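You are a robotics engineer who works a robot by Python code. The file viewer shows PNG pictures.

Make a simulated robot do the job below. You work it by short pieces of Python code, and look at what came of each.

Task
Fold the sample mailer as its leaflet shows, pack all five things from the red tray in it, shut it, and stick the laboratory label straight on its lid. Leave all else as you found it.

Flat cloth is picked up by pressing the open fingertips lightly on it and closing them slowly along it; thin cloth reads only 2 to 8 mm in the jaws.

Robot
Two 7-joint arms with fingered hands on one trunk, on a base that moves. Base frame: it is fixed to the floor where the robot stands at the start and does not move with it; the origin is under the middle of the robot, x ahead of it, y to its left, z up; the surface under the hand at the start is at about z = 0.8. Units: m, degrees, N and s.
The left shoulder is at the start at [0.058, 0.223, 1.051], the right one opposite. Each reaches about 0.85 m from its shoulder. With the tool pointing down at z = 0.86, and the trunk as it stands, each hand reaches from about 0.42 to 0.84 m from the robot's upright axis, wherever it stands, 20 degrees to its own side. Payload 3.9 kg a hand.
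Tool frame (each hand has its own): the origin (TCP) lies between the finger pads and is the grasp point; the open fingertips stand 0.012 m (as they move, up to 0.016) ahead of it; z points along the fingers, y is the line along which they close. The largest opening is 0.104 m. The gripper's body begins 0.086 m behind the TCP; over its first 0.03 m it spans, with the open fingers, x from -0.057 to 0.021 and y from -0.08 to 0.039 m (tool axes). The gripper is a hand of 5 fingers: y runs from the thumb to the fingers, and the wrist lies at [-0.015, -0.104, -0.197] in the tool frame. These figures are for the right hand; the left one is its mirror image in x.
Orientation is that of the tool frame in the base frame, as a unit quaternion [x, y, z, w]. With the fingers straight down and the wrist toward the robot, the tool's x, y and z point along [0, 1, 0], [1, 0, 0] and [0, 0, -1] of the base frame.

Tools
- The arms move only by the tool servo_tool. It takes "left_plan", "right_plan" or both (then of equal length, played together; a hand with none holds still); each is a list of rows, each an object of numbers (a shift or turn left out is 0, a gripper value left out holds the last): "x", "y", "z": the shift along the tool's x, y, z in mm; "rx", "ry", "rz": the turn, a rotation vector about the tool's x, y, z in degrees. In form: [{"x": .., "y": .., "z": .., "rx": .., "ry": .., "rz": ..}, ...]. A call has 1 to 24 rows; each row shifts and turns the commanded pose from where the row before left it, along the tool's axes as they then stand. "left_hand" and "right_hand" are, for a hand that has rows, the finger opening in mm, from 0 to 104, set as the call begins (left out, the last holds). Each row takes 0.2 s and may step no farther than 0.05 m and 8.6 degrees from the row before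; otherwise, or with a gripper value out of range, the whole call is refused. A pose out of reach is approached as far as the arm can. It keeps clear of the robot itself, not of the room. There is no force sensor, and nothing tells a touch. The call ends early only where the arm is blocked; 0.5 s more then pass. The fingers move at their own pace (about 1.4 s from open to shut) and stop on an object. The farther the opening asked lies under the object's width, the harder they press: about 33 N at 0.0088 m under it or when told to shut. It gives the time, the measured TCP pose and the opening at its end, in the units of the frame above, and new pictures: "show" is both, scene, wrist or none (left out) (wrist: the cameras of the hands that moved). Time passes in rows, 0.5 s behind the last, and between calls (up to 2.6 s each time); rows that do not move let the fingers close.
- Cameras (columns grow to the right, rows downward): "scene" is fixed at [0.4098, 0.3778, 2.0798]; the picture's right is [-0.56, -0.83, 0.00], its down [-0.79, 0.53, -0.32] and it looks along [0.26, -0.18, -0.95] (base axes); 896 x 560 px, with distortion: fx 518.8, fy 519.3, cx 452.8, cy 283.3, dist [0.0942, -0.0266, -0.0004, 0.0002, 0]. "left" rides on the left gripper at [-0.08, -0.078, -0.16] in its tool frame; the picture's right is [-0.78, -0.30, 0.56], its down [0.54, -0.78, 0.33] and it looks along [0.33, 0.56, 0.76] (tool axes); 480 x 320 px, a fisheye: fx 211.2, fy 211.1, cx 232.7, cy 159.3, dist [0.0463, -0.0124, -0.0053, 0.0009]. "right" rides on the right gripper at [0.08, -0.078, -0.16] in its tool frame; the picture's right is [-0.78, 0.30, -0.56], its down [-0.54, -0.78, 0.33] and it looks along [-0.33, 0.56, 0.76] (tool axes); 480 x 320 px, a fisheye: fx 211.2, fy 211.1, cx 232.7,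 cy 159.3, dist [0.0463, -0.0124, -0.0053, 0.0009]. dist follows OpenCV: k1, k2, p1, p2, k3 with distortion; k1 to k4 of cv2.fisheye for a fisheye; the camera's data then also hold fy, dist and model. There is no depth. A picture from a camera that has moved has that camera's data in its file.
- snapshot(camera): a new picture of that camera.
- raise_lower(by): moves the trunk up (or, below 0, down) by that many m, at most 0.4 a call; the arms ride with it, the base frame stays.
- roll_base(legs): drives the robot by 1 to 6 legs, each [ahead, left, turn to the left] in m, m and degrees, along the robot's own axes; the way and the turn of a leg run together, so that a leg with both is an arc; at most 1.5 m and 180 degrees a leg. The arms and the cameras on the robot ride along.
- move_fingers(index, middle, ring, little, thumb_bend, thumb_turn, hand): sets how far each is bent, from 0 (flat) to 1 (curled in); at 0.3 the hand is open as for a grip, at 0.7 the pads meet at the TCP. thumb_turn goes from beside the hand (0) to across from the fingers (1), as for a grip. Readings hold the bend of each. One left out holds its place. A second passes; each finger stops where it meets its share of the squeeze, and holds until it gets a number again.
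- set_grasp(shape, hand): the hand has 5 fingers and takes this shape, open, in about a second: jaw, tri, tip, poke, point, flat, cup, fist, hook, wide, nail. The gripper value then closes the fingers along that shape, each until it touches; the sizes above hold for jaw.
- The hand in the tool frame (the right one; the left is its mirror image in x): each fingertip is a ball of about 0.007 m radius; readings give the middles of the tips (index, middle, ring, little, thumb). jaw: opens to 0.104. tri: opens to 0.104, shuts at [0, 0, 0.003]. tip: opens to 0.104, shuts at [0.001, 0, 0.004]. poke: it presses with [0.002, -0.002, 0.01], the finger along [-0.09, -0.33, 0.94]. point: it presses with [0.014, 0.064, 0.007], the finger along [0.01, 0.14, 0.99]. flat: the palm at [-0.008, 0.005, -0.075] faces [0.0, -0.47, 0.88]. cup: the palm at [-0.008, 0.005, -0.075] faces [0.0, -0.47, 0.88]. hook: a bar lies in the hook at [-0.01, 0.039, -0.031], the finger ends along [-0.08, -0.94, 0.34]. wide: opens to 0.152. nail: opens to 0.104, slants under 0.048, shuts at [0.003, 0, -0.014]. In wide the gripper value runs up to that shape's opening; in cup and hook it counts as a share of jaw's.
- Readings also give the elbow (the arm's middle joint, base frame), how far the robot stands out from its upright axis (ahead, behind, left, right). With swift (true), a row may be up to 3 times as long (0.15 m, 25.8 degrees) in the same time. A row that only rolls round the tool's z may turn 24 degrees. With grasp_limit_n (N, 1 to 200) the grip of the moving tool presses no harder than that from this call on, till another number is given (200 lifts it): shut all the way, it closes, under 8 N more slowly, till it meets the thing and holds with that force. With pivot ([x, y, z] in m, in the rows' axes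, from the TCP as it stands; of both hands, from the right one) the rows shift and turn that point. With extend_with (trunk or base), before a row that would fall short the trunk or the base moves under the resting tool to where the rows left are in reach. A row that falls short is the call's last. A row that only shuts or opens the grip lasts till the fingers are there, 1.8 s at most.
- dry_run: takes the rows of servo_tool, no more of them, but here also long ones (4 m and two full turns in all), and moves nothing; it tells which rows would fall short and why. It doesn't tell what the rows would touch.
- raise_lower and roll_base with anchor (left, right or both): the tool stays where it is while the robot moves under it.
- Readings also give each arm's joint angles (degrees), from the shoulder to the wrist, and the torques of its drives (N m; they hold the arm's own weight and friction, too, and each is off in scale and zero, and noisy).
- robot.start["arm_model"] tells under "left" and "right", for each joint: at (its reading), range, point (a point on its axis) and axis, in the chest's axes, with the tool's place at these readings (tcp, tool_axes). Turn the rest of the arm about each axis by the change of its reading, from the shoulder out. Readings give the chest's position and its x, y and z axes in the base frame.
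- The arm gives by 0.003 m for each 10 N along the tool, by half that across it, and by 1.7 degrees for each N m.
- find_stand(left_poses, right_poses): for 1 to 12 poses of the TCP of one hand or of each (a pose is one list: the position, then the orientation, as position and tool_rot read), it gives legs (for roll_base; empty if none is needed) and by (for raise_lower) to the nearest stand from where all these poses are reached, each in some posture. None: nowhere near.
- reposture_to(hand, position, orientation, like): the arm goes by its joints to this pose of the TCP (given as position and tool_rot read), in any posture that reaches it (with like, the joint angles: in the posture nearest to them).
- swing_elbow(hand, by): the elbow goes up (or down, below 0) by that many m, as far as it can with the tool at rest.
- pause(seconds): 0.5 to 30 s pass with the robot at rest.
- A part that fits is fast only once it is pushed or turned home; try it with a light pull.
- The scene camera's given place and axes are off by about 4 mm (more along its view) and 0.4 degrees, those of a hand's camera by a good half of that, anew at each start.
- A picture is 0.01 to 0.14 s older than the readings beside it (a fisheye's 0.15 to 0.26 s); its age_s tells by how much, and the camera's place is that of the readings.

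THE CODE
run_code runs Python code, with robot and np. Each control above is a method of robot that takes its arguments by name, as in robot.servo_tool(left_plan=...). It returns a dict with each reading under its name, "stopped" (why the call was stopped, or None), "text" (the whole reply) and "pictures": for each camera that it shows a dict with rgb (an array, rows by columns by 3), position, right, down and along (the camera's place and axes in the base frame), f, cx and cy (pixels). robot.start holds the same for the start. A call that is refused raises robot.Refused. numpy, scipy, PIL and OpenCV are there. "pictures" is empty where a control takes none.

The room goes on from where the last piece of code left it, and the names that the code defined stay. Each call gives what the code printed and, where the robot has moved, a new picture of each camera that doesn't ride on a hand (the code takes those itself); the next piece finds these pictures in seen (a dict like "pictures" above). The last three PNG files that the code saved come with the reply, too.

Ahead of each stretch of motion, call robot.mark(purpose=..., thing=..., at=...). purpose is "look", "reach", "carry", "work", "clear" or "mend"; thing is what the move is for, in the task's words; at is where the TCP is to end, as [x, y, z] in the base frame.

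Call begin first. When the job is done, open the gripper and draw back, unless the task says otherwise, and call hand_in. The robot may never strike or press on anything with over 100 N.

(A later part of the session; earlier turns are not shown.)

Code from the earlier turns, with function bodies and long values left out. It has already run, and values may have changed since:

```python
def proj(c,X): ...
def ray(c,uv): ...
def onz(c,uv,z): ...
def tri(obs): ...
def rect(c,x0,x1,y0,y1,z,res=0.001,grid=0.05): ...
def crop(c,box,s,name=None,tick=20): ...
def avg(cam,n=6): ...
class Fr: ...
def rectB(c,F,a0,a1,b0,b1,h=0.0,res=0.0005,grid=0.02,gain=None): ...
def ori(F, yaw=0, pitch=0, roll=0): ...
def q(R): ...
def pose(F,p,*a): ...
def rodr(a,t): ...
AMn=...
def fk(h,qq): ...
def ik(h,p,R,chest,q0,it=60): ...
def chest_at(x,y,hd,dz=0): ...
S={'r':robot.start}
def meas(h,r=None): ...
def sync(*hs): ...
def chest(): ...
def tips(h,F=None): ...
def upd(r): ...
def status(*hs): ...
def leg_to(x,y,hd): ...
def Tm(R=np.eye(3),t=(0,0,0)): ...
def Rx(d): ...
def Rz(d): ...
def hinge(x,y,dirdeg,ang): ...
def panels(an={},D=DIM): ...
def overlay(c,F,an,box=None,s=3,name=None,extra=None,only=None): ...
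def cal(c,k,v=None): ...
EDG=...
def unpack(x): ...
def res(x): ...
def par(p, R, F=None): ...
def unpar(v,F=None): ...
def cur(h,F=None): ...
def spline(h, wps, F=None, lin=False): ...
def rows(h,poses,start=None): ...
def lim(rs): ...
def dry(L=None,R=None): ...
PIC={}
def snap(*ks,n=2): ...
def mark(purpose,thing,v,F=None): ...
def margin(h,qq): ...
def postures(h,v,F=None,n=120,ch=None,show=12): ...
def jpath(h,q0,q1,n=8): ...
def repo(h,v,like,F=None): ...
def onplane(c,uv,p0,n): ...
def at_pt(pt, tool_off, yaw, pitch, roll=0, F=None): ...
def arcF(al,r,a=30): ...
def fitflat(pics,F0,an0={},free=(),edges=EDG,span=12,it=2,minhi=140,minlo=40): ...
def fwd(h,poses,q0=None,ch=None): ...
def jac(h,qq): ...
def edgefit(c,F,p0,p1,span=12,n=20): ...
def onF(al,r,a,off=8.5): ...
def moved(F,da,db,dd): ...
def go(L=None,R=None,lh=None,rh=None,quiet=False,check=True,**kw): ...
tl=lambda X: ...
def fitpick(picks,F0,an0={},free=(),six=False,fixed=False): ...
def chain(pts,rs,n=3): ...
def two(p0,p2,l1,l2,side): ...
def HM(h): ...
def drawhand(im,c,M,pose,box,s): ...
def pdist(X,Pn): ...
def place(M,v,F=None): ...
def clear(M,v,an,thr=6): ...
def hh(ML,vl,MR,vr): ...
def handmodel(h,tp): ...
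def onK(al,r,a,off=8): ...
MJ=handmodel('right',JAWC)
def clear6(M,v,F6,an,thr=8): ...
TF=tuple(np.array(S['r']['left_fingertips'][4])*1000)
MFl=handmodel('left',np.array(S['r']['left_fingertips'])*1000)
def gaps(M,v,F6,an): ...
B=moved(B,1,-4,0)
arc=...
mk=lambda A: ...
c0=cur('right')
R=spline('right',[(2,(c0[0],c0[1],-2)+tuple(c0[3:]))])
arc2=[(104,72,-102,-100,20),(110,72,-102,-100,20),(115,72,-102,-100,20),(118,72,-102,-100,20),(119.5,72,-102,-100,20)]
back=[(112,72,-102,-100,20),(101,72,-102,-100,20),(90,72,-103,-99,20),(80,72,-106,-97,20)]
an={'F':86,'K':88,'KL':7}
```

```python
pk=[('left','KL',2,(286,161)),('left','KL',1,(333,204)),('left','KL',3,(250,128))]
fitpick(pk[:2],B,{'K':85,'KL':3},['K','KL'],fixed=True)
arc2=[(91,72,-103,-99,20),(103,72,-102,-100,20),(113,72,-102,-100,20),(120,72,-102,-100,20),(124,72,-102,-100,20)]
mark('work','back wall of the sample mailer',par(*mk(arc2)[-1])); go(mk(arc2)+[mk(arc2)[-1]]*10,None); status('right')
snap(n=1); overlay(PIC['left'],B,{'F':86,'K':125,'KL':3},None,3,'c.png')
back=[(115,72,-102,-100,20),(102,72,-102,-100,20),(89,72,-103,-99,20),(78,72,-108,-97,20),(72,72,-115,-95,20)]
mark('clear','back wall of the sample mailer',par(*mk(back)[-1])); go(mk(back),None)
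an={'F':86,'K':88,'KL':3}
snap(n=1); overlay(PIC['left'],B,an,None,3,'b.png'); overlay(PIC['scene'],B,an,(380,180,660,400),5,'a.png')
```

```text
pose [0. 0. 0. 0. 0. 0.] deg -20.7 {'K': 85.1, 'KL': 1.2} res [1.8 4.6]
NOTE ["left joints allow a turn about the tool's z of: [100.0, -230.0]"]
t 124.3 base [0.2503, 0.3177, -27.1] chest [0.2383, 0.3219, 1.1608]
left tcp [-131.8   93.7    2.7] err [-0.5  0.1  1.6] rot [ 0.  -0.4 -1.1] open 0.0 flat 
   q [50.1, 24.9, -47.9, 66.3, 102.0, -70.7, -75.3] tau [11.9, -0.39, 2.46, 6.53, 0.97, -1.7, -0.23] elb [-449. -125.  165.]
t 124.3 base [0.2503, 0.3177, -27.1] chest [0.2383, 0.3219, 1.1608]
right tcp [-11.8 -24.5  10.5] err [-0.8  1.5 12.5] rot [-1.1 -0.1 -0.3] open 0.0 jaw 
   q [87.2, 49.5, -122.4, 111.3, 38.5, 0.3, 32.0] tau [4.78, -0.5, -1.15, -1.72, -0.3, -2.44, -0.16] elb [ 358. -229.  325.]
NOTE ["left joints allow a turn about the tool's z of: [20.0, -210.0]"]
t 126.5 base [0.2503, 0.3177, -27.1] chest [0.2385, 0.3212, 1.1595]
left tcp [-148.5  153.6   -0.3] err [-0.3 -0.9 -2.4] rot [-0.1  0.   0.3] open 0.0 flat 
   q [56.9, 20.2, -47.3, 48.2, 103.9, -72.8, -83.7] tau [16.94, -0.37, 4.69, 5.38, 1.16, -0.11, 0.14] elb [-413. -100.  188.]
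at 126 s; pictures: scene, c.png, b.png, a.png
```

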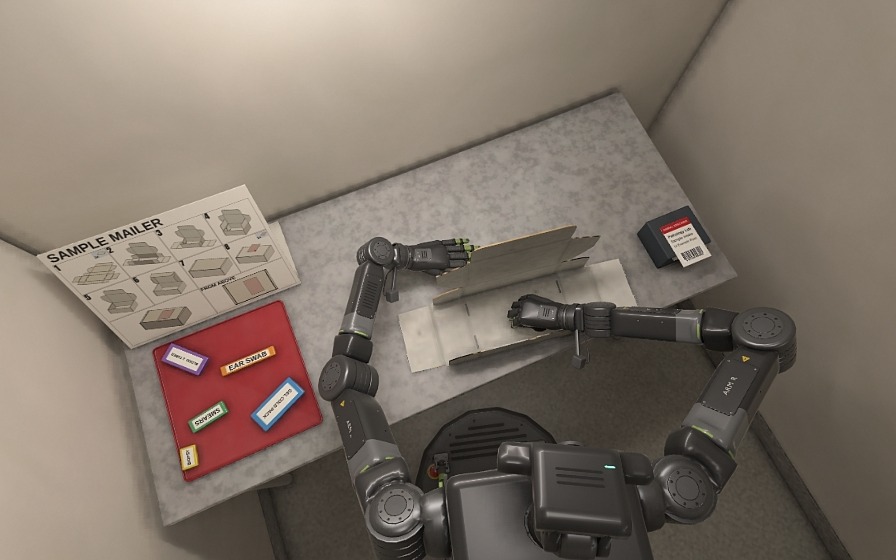

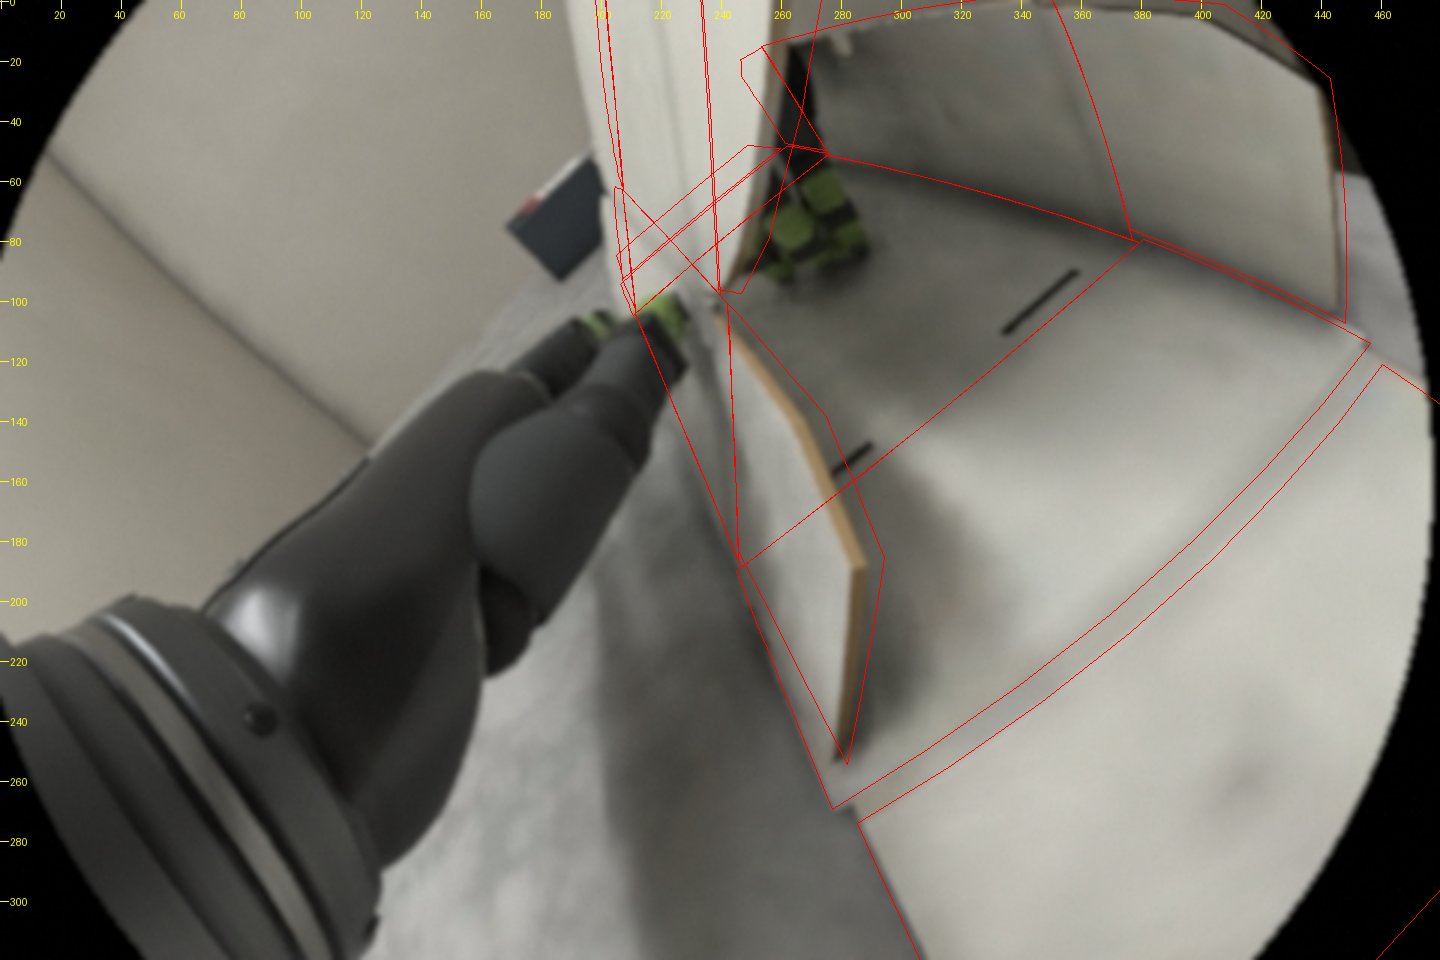

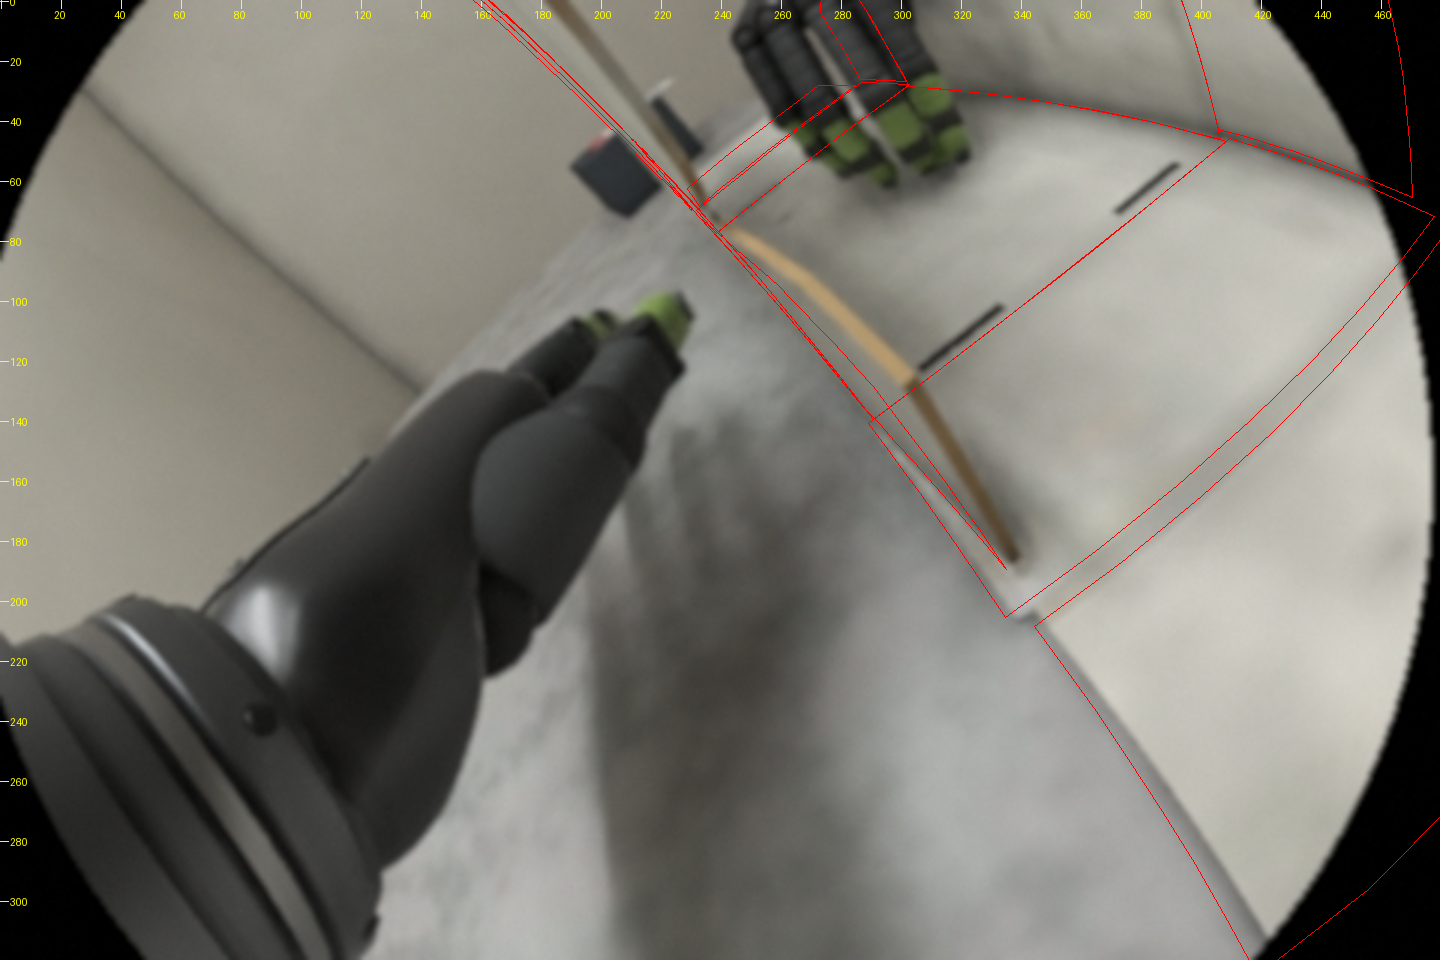

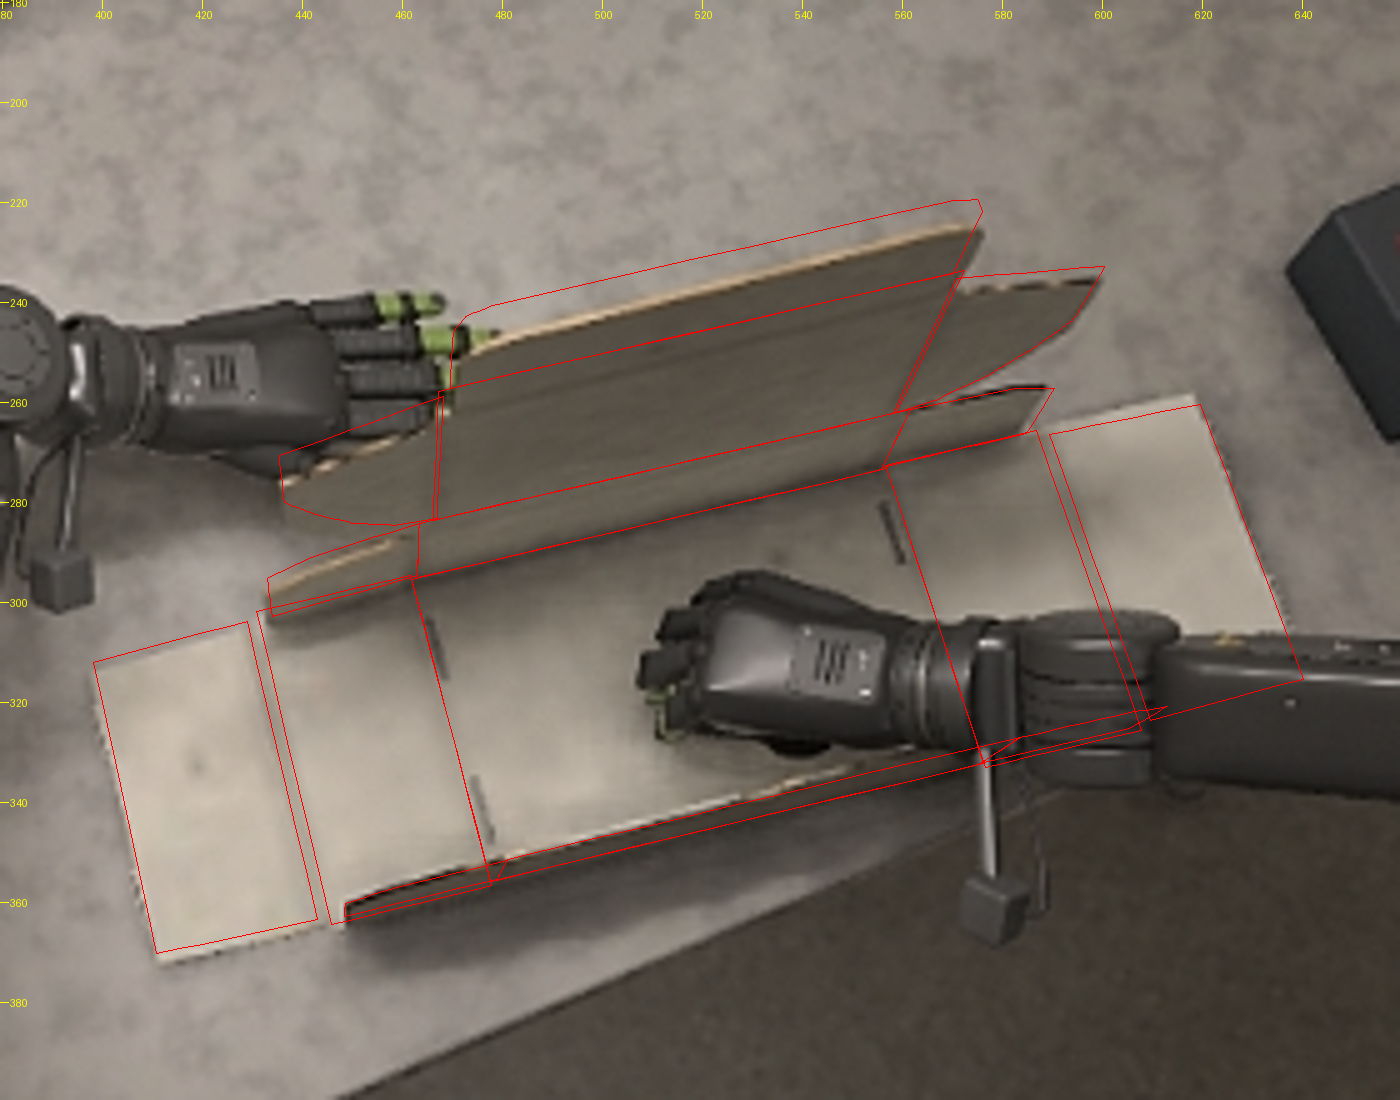

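```python
snap('scene','left','right',n=3)
status()
print(B.o,B.deg)
for h in ('left','right'): print(h,np.round(AMn[h]['rg']).tolist())
crop(PIC['scene'],np.array([340,60,760,400]),3,'s.png')
crop(PIC['left'],np.array([0,0,480,320]),2,'l.png')
crop(PIC['right'],np.array([0,0,480,320]),2,'r.png')
```

```text
t 126.5 base [0.2503, 0.3177, -27.1] chest [0.2385, 0.3212, 1.1595]
left tcp [-148.5  153.6   -0.3] err [-0.3 -0.9 -2.4] rot [-0.1  0.   0.3] open 0.0 flat 
   q [56.9, 20.2, -47.3, 48.2, 103.9, -72.8, -83.7] tau [16.94, -0.37, 4.69, 5.38, 1.16, -0.11, 0.14] elb [-413. -100.  188.]
right tcp [-11.9 -24.5  10.5] err [-0.9  1.5 12.5] rot [-0.9 -0.  -0.2] open 0.0 jaw 
   q [87.7, 49.4, -122.8, 111.3, 38.7, 0.4, 32.2] tau [5.27, -0.82, -1.85, -0.98, -0.27, -2.33, -0.12] elb [ 357. -226.  327.]
[0.5993 0.0454 0.801 ] -20.7
left [[-66.0, 170.0], [-23.0, 147.0], [-147.0, 147.0], [2.0, 144.0], [-164.0, 164.0], [-115.0, 115.0], [-172.0, 172.0]]
right [[-66.0, 170.0], [-23.0, 147.0], [-147.0, 147.0], [2.0, 144.0], [-164.0, 164.0], [-115.0, 115.0], [-172.0, 172.0]]
at 126 s; pictures: s.png, l.png, r.png
```

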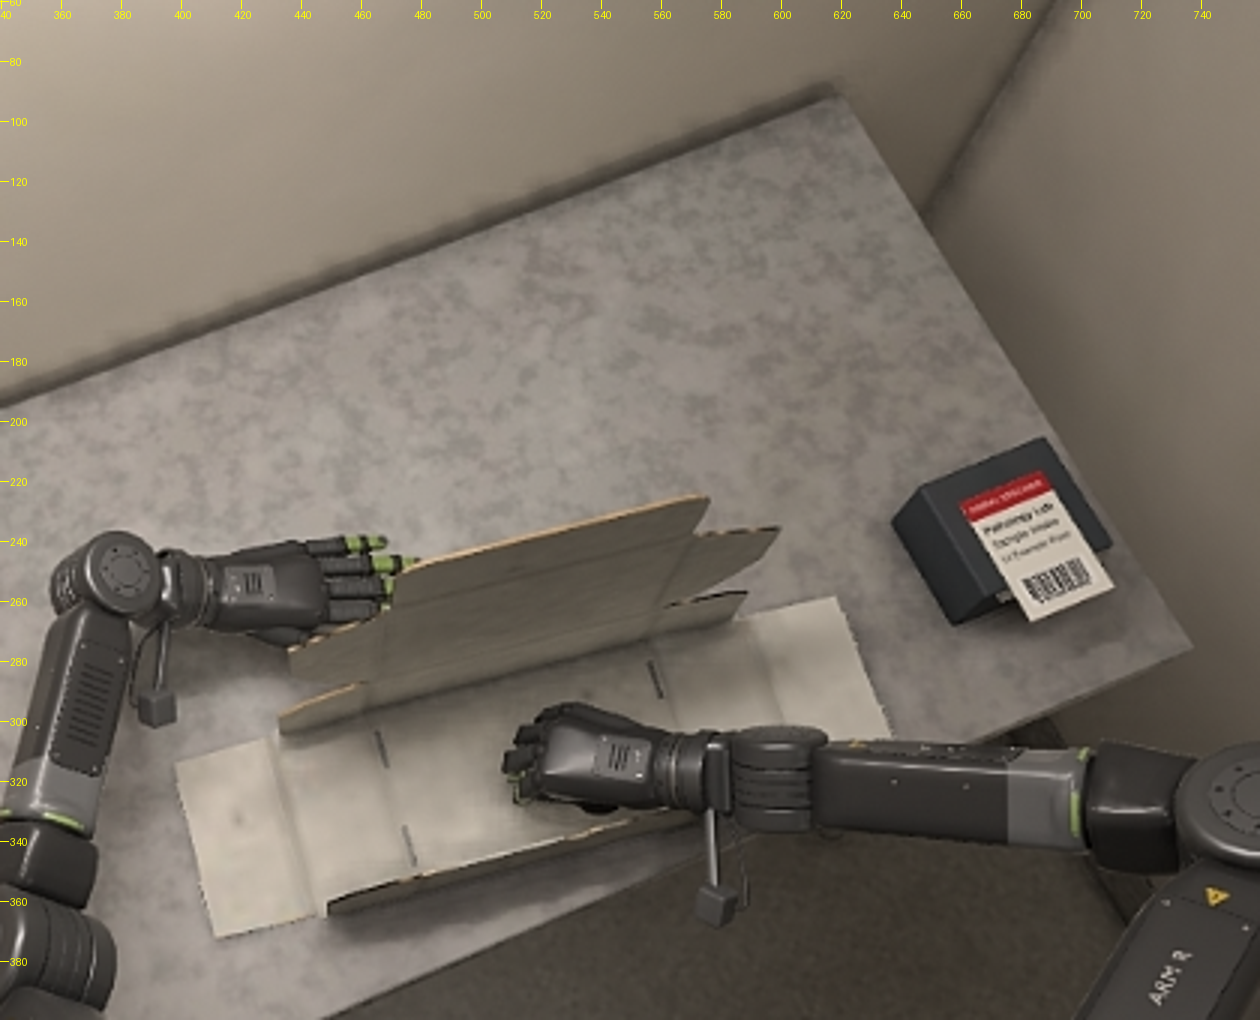

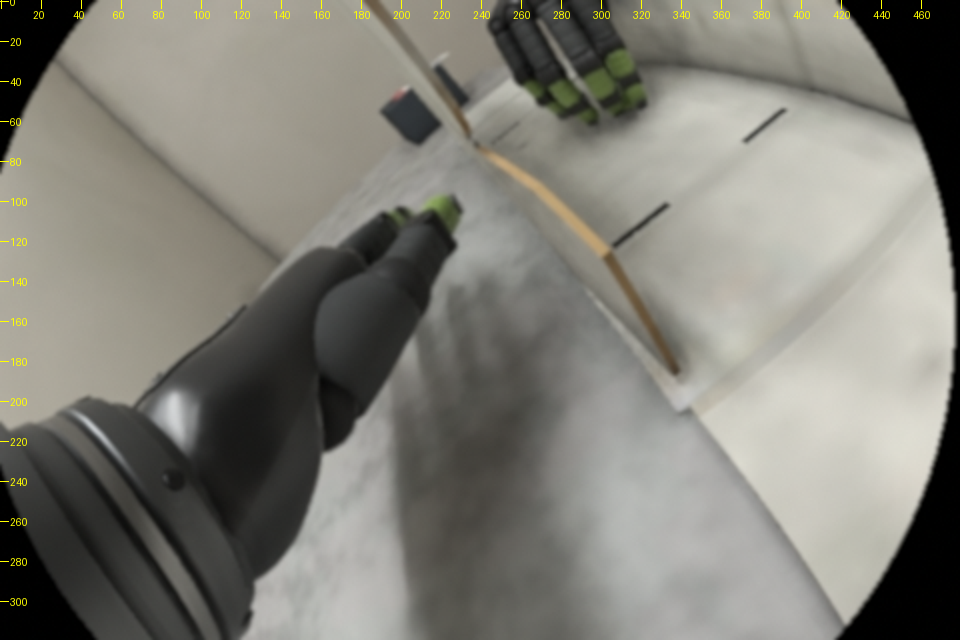

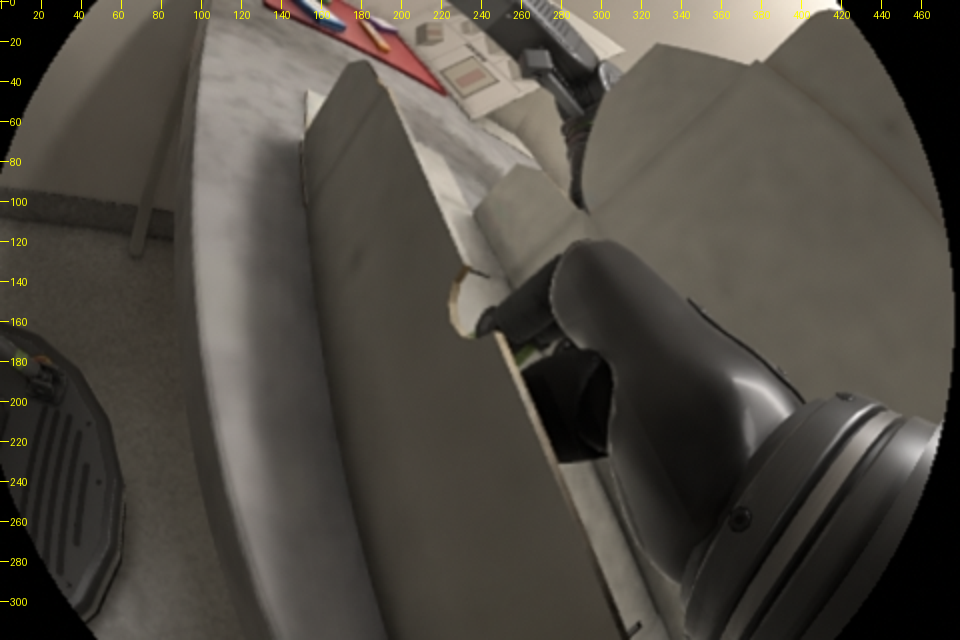

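```python
print(EDG)
an=dict(F=88,K=90.5,KL=4)
edg=[e for e in EDG if e[0] in ('SL','IL','SR','IR')]
print(edg)
B2,an2=fitflat([PIC['scene'],PIC['left']],B,an,edges=edg,span=8)
overlay(PIC['scene'],B2,an,np.array([385,215,650,385]),5,'s.png')
overlay(PIC['left'],B2,an,np.array([160,0,480,320]),3,'l.png')
overlay(PIC['right'],B2,an,np.array([100,0,480,320]),3,'r.png')
print({k:np.round(v[-1],0).tolist() for k,v in MFl.items()})
print(S['r']['left_fingertips'])
print([k for k in S['r'].keys()])
```

```text
[('F', 1, 2, 0.05, 0.42), ('F', 1, 2, 0.58, 0.7), ('FL', 1, 2, 0.1, 0.9), ('FR', 1, 2, 0.1, 0.9), ('KL', 1, 2, 0.1, 0.9), ('KR', 1, 2, 0.1, 0.9), ('T', 3, 4, 0.05, 0.95), ('T', 0, 1, 0.2, 0.9), ('T', 6, 7, 0.1, 0.8), ('WL', 4, 5, 0.15, 0.85), ('WR', 4, 5, 0.15, 0.85), ('IL', 0, 1, 0.1, 0.9), ('IL', 2, 3, 0.1, 0.9), ('IL', 1, 2, 0.4, 0.6), ('IR', 0, 1, 0.1, 0.9), ('IR', 2, 3, 0.1, 0.9), ('IR', 1, 2, 0.4, 0.6)]
[('IL', 0, 1, 0.1, 0.9), ('IL', 2, 3, 0.1, 0.9), ('IL', 1, 2, 0.4, 0.6), ('IR', 0, 1, 0.1, 0.9), ('IR', 2, 3, 0.1, 0.9), ('IR', 1, 2, 0.4, 0.6)]
fit [28, 4] shift [-1.   1.4  0. ] deg -19.62 {} med 0.22
Traceback (most recent call last):
  File "code67", line 7, in <module>
    overlay(PIC['scene'],B2,an,np.array([385,215,650,385]),5,'s.png')
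    ~~~~~~~^^^^^^^^^^^^^^^^^^^^^^^^^^^^^^^^^^^^^^^^^^^^^^^^^^^^^^^^^^
  File "code9", line 30, in overlay
    box=box or (0,0,c['rgb'].shape[1],c['rgb'].shape[0]); im=crop(c,box,s); d=ImageDraw.Draw(im)
        ^^^^^^^^^^^^^^^^^^^^^^^^^^^^^^^^^^^^^^^^^^^^^^^^
ValueError: The truth value of an array with more than one element is ambiguous. Use a.any() or a.all()
at 126 s; pictures: none, as the robot has not moved
```

```python
overlay(PIC['scene'],B2,an,(385,215,650,385),5,'s.png')
overlay(PIC['left'],B2,an,(160,0,480,320),3,'l.png')
overlay(PIC['right'],B2,an,(100,0,480,320),3,'r.png')
print({k:np.round(v[-1],0).tolist() for k,v in MFl.items()})
print(S['r']['left_fingertips'])
print([k for k in S['r'].keys()])
```

```text
{'wrist': [15.0, -54.0, -130.0, 28.0], 'palm': [44.0, 16.0, -83.0, 13.0], 'cam': [-85.0, -86.0, -171.0, 21.0], 'f0': [-12.0, 95.0, -24.0, 7.0], 'f1': [10.0, 106.0, -20.0, 7.0], 'f2': [33.0, 98.0, -25.0, 7.0], 'f3': [54.0, 76.0, -35.0, 7.0], 'th': [-40.0, 56.0, -47.0, 8.0]}
[[-0.0116, 0.0956, -0.0247], [0.0112, 0.1078, -0.0201], [0.0331, 0.098, -0.0248], [0.0539, 0.076, -0.0353], [-0.04, 0.056, -0.0465]]
['stopped', 'text', 'clock', 'left_position', 'left_tool_rot', 'left_opening', 'left_shape', 'left_bend', 'left_fingertips', 'left_joint angles', 'left_joint torques', 'left_elbow', 'right_position', 'right_tool_rot', 'right_opening', 'right_shape', 'right_bend', 'right_fingertips', 'right_joint angles', 'right_joint torques', 'right_elbow', "left joints allow a turn about the tool's z of", 'trunk travel left (down, up)', 'robot x, y, heading', 'stands out', 'chest position', 'chest axes', 'pictures']
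at 126 s; pictures: s.png, l.png, r.png
```

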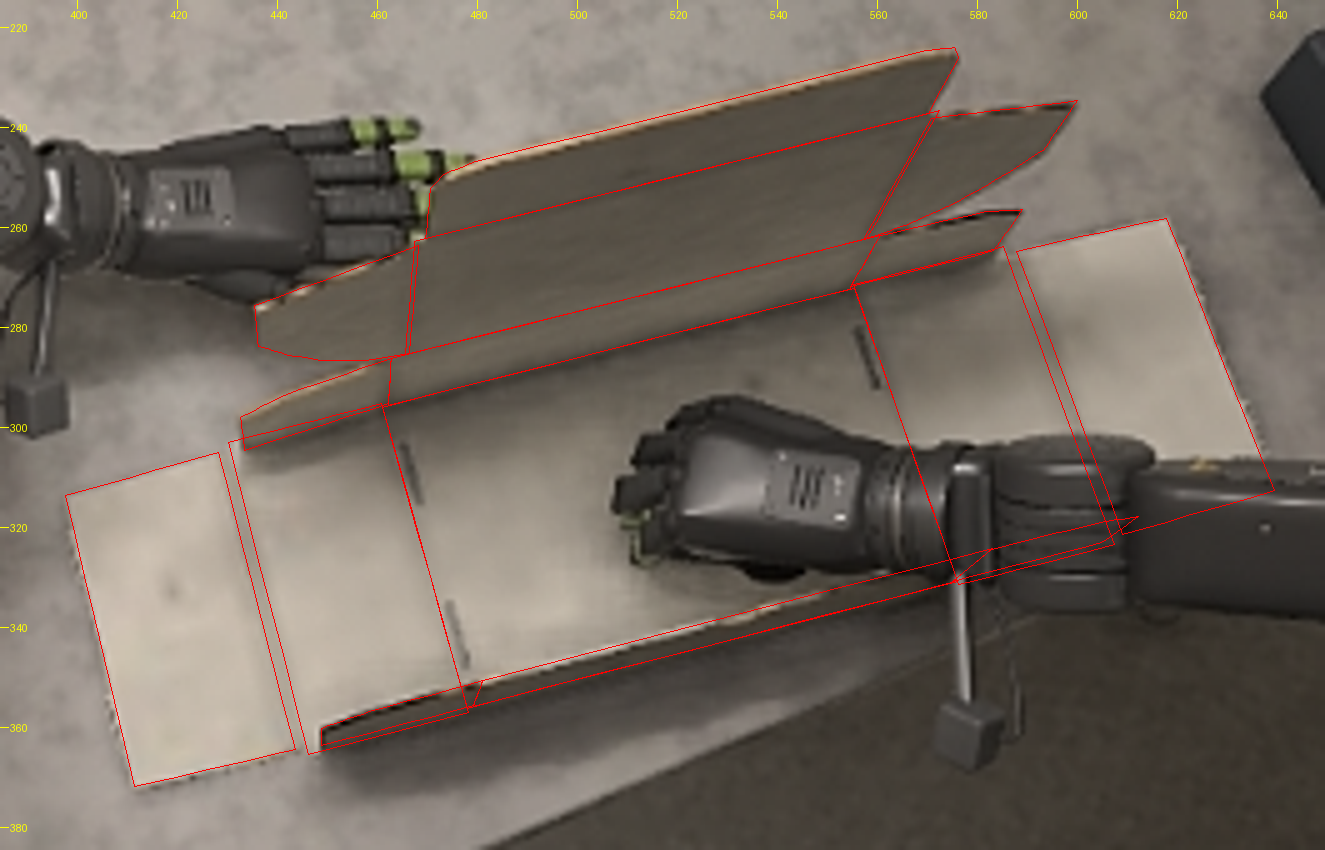

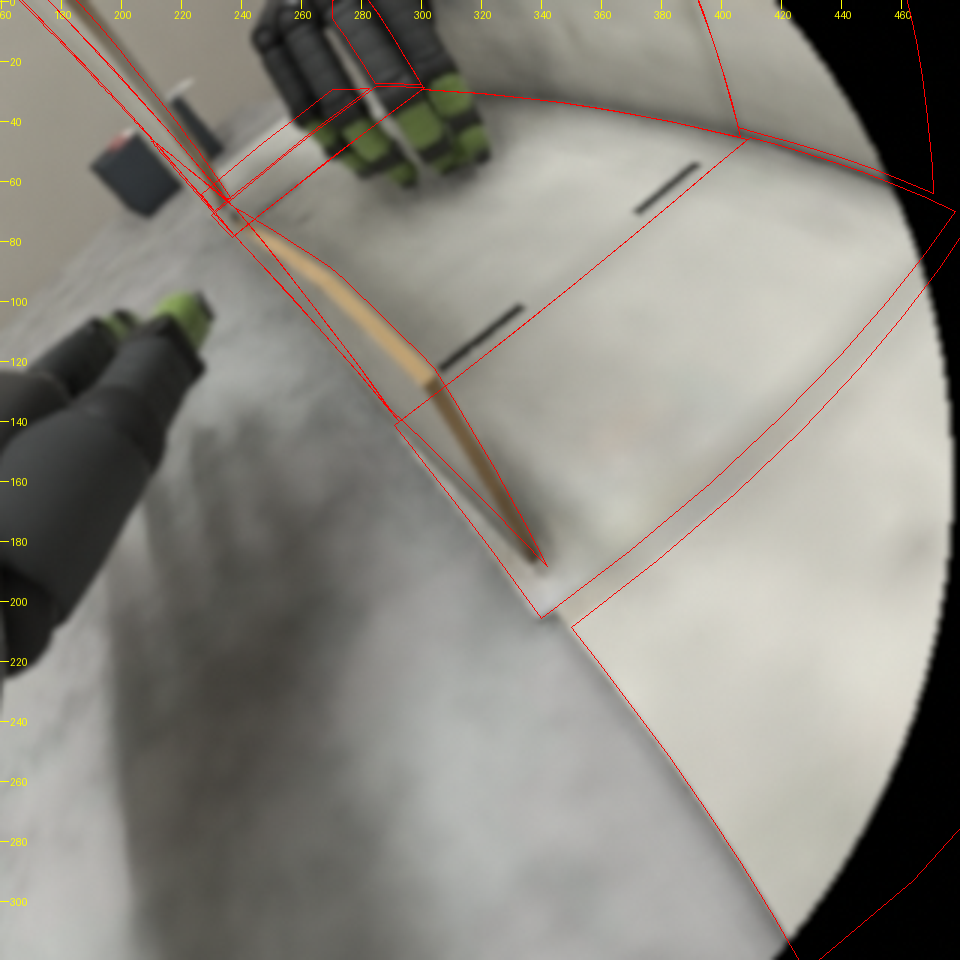

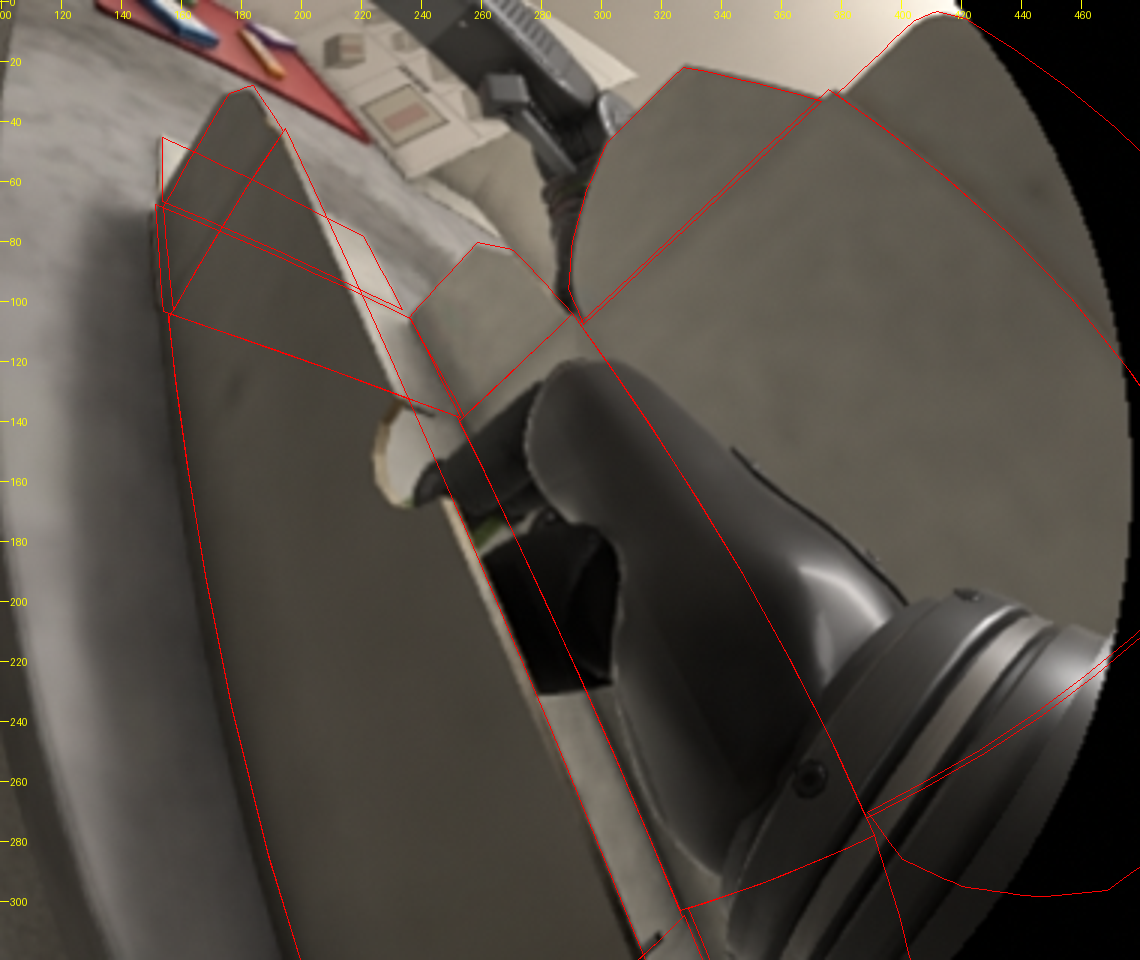

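```python
B=B2; an=dict(F=88.5,K=90.5,KL=3)
ML=HM('left'); TLf=np.array(S['r']['left_fingertips'])*1000
def earpose(tp,sg,sb,th,r,yaw,pitch,c=42,gap=0,roll=0,ref=1):
    H=np.array([125*sg,81*sb,0.]); t=np.radians(th); e=np.array([sg*np.cos(t),-sb*np.sin(t),0]); n=np.array([sg*np.sin(t),sb*np.cos(t),0])
    v=np.array(at_pt(H+r*e+[0,0,c],tp[ref],yaw,pitch,roll)); R=B.R.T@ori(B,yaw,pitch,roll); X=v[:3]+tp@R.T
    rr=(X-H)@e; d=(X-H)@n-8.2; ok=(rr<80)&(X[:,2]<84); k=np.where(ok,d,1e9).argmin(); v[:3]+=n*(gap-d[k]); return tuple(v),k,rr[k]
def earpath(tp,sg,sb,ths,rs,yaws,pitch,c=42,ref=1):
    out=[]
    for th,r,y in zip(ths,rs,yaws):
        v,k,rr=earpose(tp,sg,sb,th,r,y,pitch,c,ref=ref); out.append(v); print(round(th),np.round(v,0),'finger',k,'lever',round(rr))
    return out
ths=np.r_[0,12,26,41,56,71,85,98,109,116,119]
KLp=earpath(TLf,-1,1,ths,np.interp(ths,[0,60,119],[50,46,57]),np.interp(ths,[0,30,119],[-93,-90,-72]),10)
for th,v in zip(ths,KLp): print(th,clear(ML,v,{**an,'KL':th},8))
print(cur('left'))
v0=np.array(KLp[0])
wp=[(3,(-235,152,2,-94,15)),(2,(v0[0],v0[1]+14,v0[2],v0[3],10))]+[(1,v) for v in KLp]
PL=spline('left',wp)
for p in PL[:6]: v=par(*p); print(v.round(),clear(ML,v,an,15))
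fwd('left',PL); dry(L=PL)
```

```text
0 [-278.  105.    3.  -93.   10.    0.] finger 0 lever 64
12 [-282.   89.    3.  -92.   10.    0.] finger 0 lever 67
26 [-281.   70.    3.  -90.   10.    0.] finger 0 lever 70
41 [-275.   48.    3.  -88.   10.    0.] finger 0 lever 72
56 [-263.   29.    3.  -85.   10.    0.] finger 0 lever 72
71 [-248.   12.    3.  -82.   10.    0.] finger 1 lever 48
85 [-236.    0.    3.  -79.   10.    0.] finger 1 lever 51
98 [-223.   -8.    3.  -76.   10.    0.] finger 1 lever 53
109 [-210.  -13.    3.  -74.   10.    0.] finger 1 lever 55
116 [-202.  -15.    3.  -73.   10.    0.] finger 1 lever 56
119 [-199.  -15.    3.  -72.   10.    0.] finger 1 lever 57
0 [('f0', 'KL', 1)]
12 [('f0', 'KL', 1)]
26 [('f0', 'KL', 1)]
41 [('f0', 'KL', 0)]
56 [('f0', 'KL', 0), ('f1', 'KL', 5)]
71 [('f0', 'KL', 1), ('f1', 'KL', 0)]
85 [('f0', 'KL', 6), ('f1', 'KL', 0)]
98 [('f1', 'KL', 0)]
109 [('f1', 'KL', 0)]
116 [('f1', 'KL', 0), ('f2', 'KL', 7)]
119 [('f1', 'KL', 0), ('f2', 'KL', 6)]
[-144.2563  155.8117    2.0857  -96.0815   20.        0.    ]
[-178.  155.    2.  -95.   19.    0.] []
[-208.  154.    2.  -95.   17.    0.] []
[-235.  152.    2.  -94.   15.    0.] []
[-263.  139.    3.  -93.   12.    0.] []
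[-278.  119.    3.  -93.   10.    0.] []
[-278.  105.    3.  -93.   10.    0.] [('f0', 'KL', 4)]
[(0, 41), (0, 40), (0, 39), (0, 40), (0, 41), (0, 42), (0, 45), (0, 48), (0, 51), (0, 44), (0, 39), (0, 35), (0, 31), (0, 29), (0, 28), (0, 28)] [ 33.  52. -51. 116.  68. -47. -18.] elb [-583. -215.  176.]
left 16 (np.float64(33.8), np.float64(3.1))
   every row is in reach
left fingertips at the last pose, as now bent (base frame): [[0.638, 0.149, 0.844], [0.661, 0.137, 0.841], [0.683, 0.146, 0.843], [0.706, 0.169, 0.851], [0.611, 0.193, 0.858]]
at 126 s; pictures: scene
```

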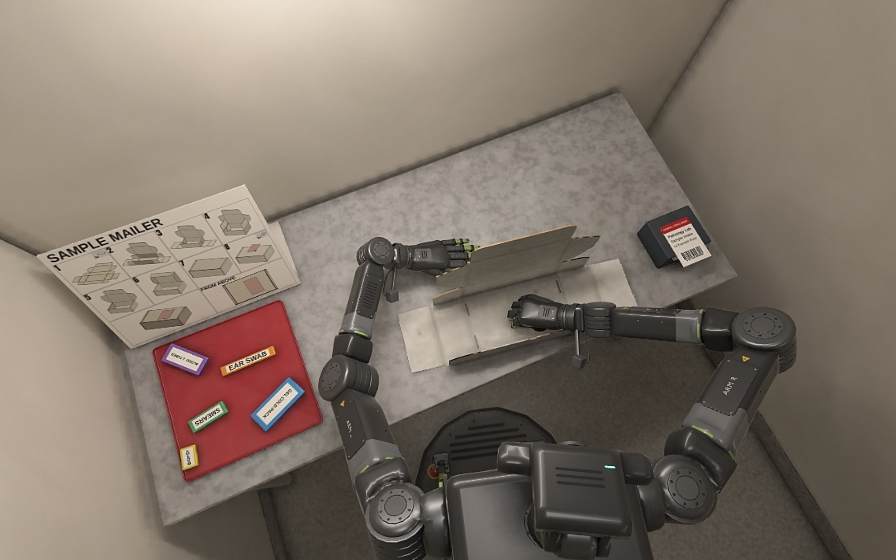

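```python
mark('reach','left back ear of the mailer',KLp[0]); 
mark('work','left back ear of the mailer',KLp[-1])
go(L=PL+[PL[-1]]*3)
snap('scene','left','right')
an['KL']=119
overlay(PIC['scene'],B,an,(385,215,650,385),5,'s.png')
overlay(PIC['left'],B,an,(100,0,420,240),3,'l.png')
overlay(PIC['right'],B,an,(120,0,360,200),4,'r.png')
print(tips('left').round())
```

```text
NOTE ["left joints allow a turn about the tool's z of: [190.0, -120.0]"]
t 131.6 base [0.2502, 0.3177, -27.1] chest [0.2373, 0.3233, 1.1594]
left tcp [-200.4  -16.9    1.5] err [-1.7 -1.7 -2. ] rot [-0.3  0.1  0.5] open 0.0958 flat 
   q [32.1, 51.8, -50.2, 116.0, 68.6, -47.0, -19.6] tau [9.34, 3.39, 5.71, 5.07, 0.26, 0.74, 0.18] elb [-586. -216.  180.]
[[-111.   -1.   43.]
 [-105.   24.   42.]
 [-123.   42.   44.]
 [-151.   55.   50.]
 [-144.  -41.   57.]]
at 132 s; pictures: scene, s.png, l.png, r.png
```

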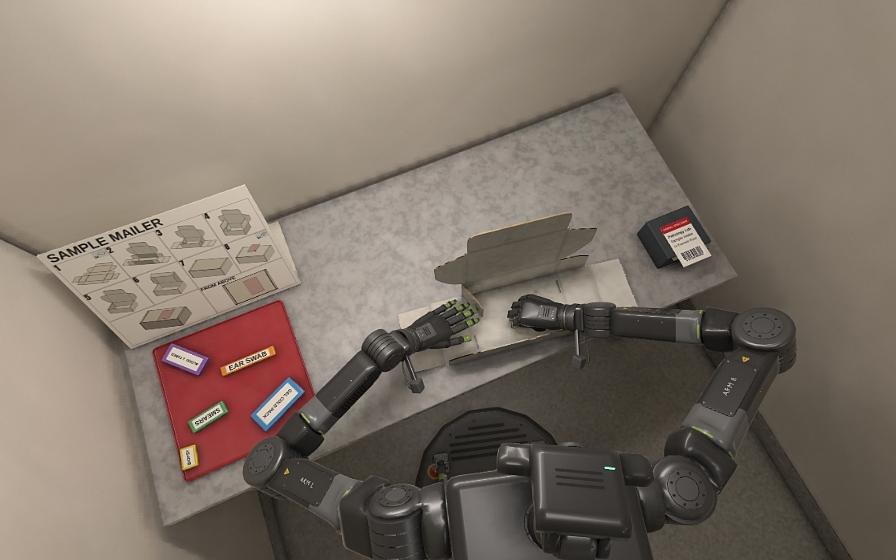

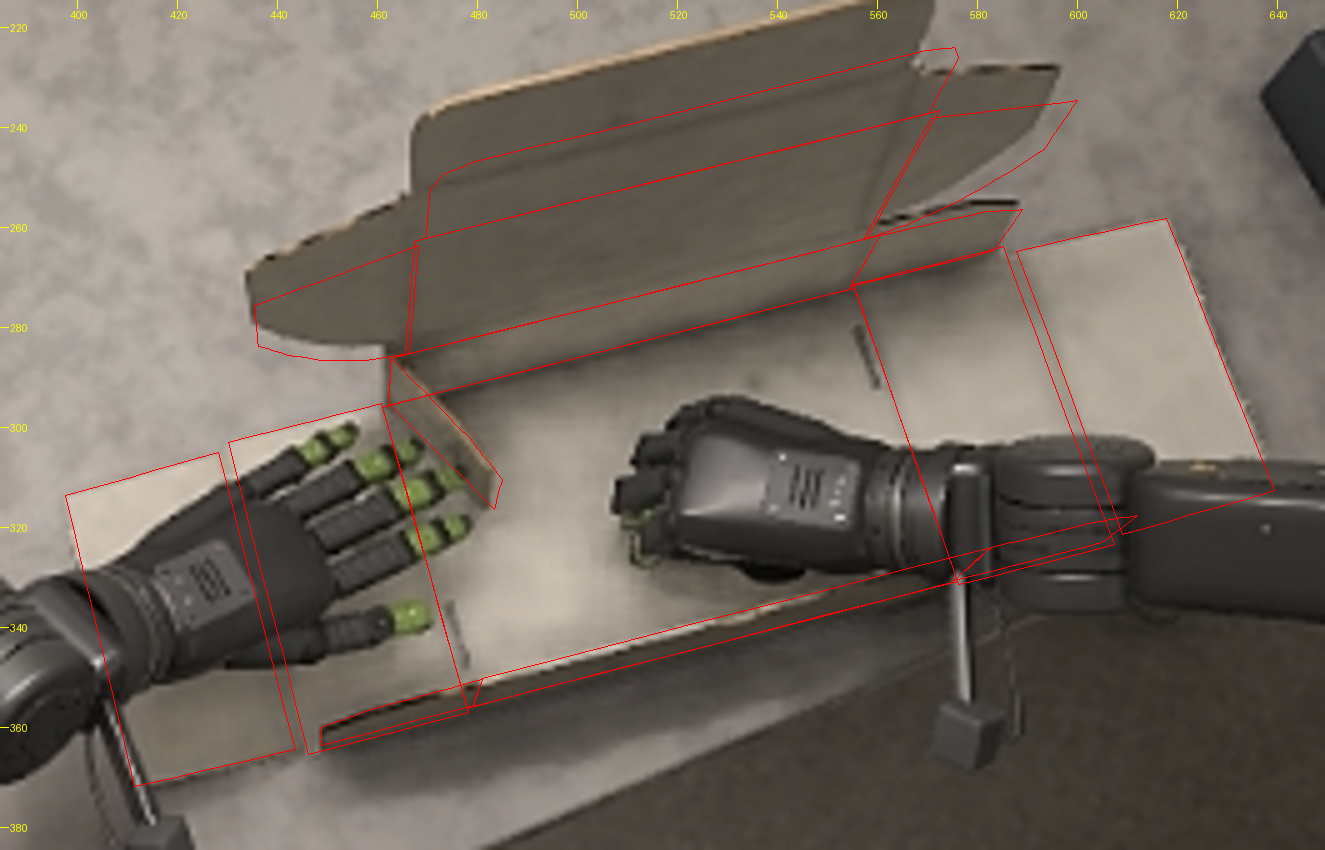

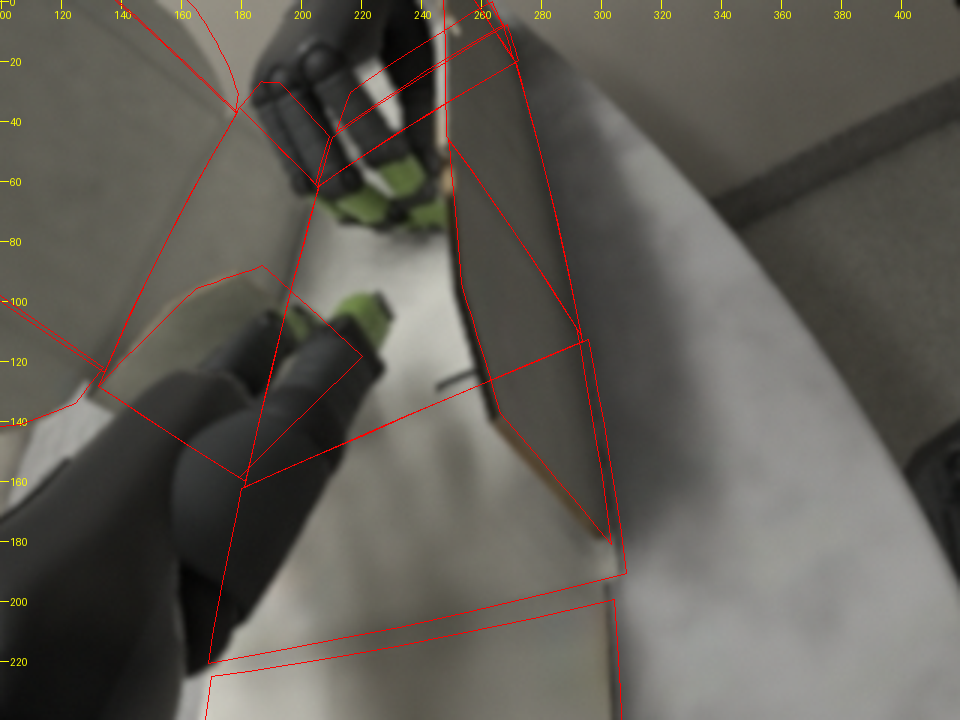

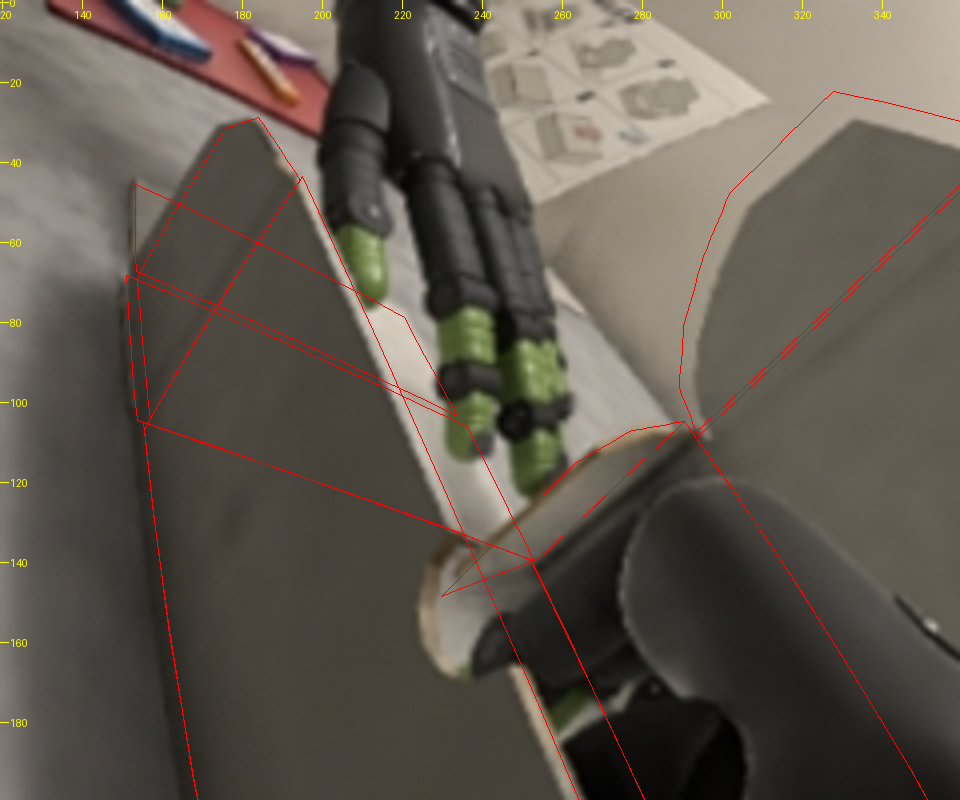

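```python
an['KL']=86
ths=np.r_[0,12,26,41,56,71,85,98,109,116,119]
FLp=earpath(TLf,-1,-1,ths,np.interp(ths,[0,60,119],[52,48,50]),np.interp(ths,[0,30,119],[-76,-78,-98]),10)
for th,v in zip(ths,FLp): print(th,clear(ML,v,{**an,'FL':th},8))
mid=lambda x,y,yaw:at_pt((x,y,43),TLf[1],yaw,10)
v0=np.array(FLp[0])
wp=[(2,mid(-150,15,-73)),(2,mid(-206,-22,-74)),(2,mid(-216,-82,-75)),(2,mid(-196,-122,-76)),(1,(v0[0],v0[1]-7,v0[2],v0[3],10))]
PL=spline('left',wp)
for p in PL: v=par(*p); print(v.round(),clear(ML,v,an,15))
fwd('left',PL+[unpar(v) for v in FLp])
```

```text
0 [-274. -144.    3.  -76.   10.    0.] finger 2 lever 67
12 [-277. -128.    3.  -77.   10.    0.] finger 2 lever 70
26 [-276. -109.    3.  -78.   10.    0.] finger 2 lever 72
41 [-271.  -87.    3.  -80.   10.    0.] finger 2 lever 73
56 [-260.  -68.    3.  -84.   10.    0.] finger 2 lever 73
71 [-251.  -54.    3.  -87.   10.    0.] finger 1 lever 48
85 [-240.  -44.    3.  -90.   10.    0.] finger 1 lever 49
98 [-229.  -36.    3.  -93.   10.    0.] finger 1 lever 49
109 [-220.  -32.    3.  -96.   10.    0.] finger 1 lever 50
116 [-214.  -31.    3.  -97.   10.    0.] finger 1 lever 50
119 [-211.  -30.    3.  -98.   10.    0.] finger 1 lever 50
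0 [('f2', 'FL', -1)]
12 [('f2', 'FL', -1)]
26 [('f2', 'FL', -1)]
41 [('f1', 'FL', 5), ('f2', 'FL', -1)]
56 [('f1', 'FL', 1), ('f2', 'FL', 0)]
71 [('f1', 'FL', 0), ('f2', 'FL', 4)]
85 [('f1', 'FL', 0)]
98 [('f1', 'FL', 0), ('f2', 'KL', 4)]
109 [('f0', 'FL', 8), ('f1', 'FL', 1), ('f2', 'KL', 3)]
116 [('f0', 'FL', 6), ('f1', 'FL', 1), ('f2', 'KL', 3), ('f3', 'KL', 1)]
119 [('f0', 'FL', 5), ('f1', 'FL', 1), ('f2', 'KL', 4), ('f3', 'KL', -2)]
[-221.  -18.    4.  -72.   10.    0.] [('f0', 'KL', -3), ('f1', 'KL', -6), ('f2', 'KL', 7)]
[-245.  -26.    4.  -73.   10.    0.] [('f1', 'KL', 12)]
[-277.  -40.    4.  -74.   10.    0.] []
[-302.  -61.    4.  -74.   10.    0.] []
[-309.  -90.    4.  -74.   10.    0.] [('f0', 'FL', 9)]
[-312. -119.    4.  -75.   10.    0.] [('f1', 'FL', 5)]
[-306. -144.    4.  -76.   10.    0.] [('f2', 'FL', 15)]
[-293. -158.    4.  -76.   10.    0.] [('f2', 'FL', 15)]
[-274. -151.    3.  -76.   10.    0.] [('f2', 'FL', 6), ('f3', 'FL', 9)]
[(0, 28), (0, 27), (0, 25), (0, 22), (0, 18), (0, 14), (0, 10), (0, 7), (0, 7), (0, 9), (0, 11), (0, 15), (0, 19), (0, 24), (0, 28), (0, 32), (0, 34), (0, 36), (0, 38), (0, 38)] [ 38.  49. -51. 106.  94. -61. -55.] elb [-573. -196.  180.]
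at 132 s; pictures: none, as the robot has not moved
```

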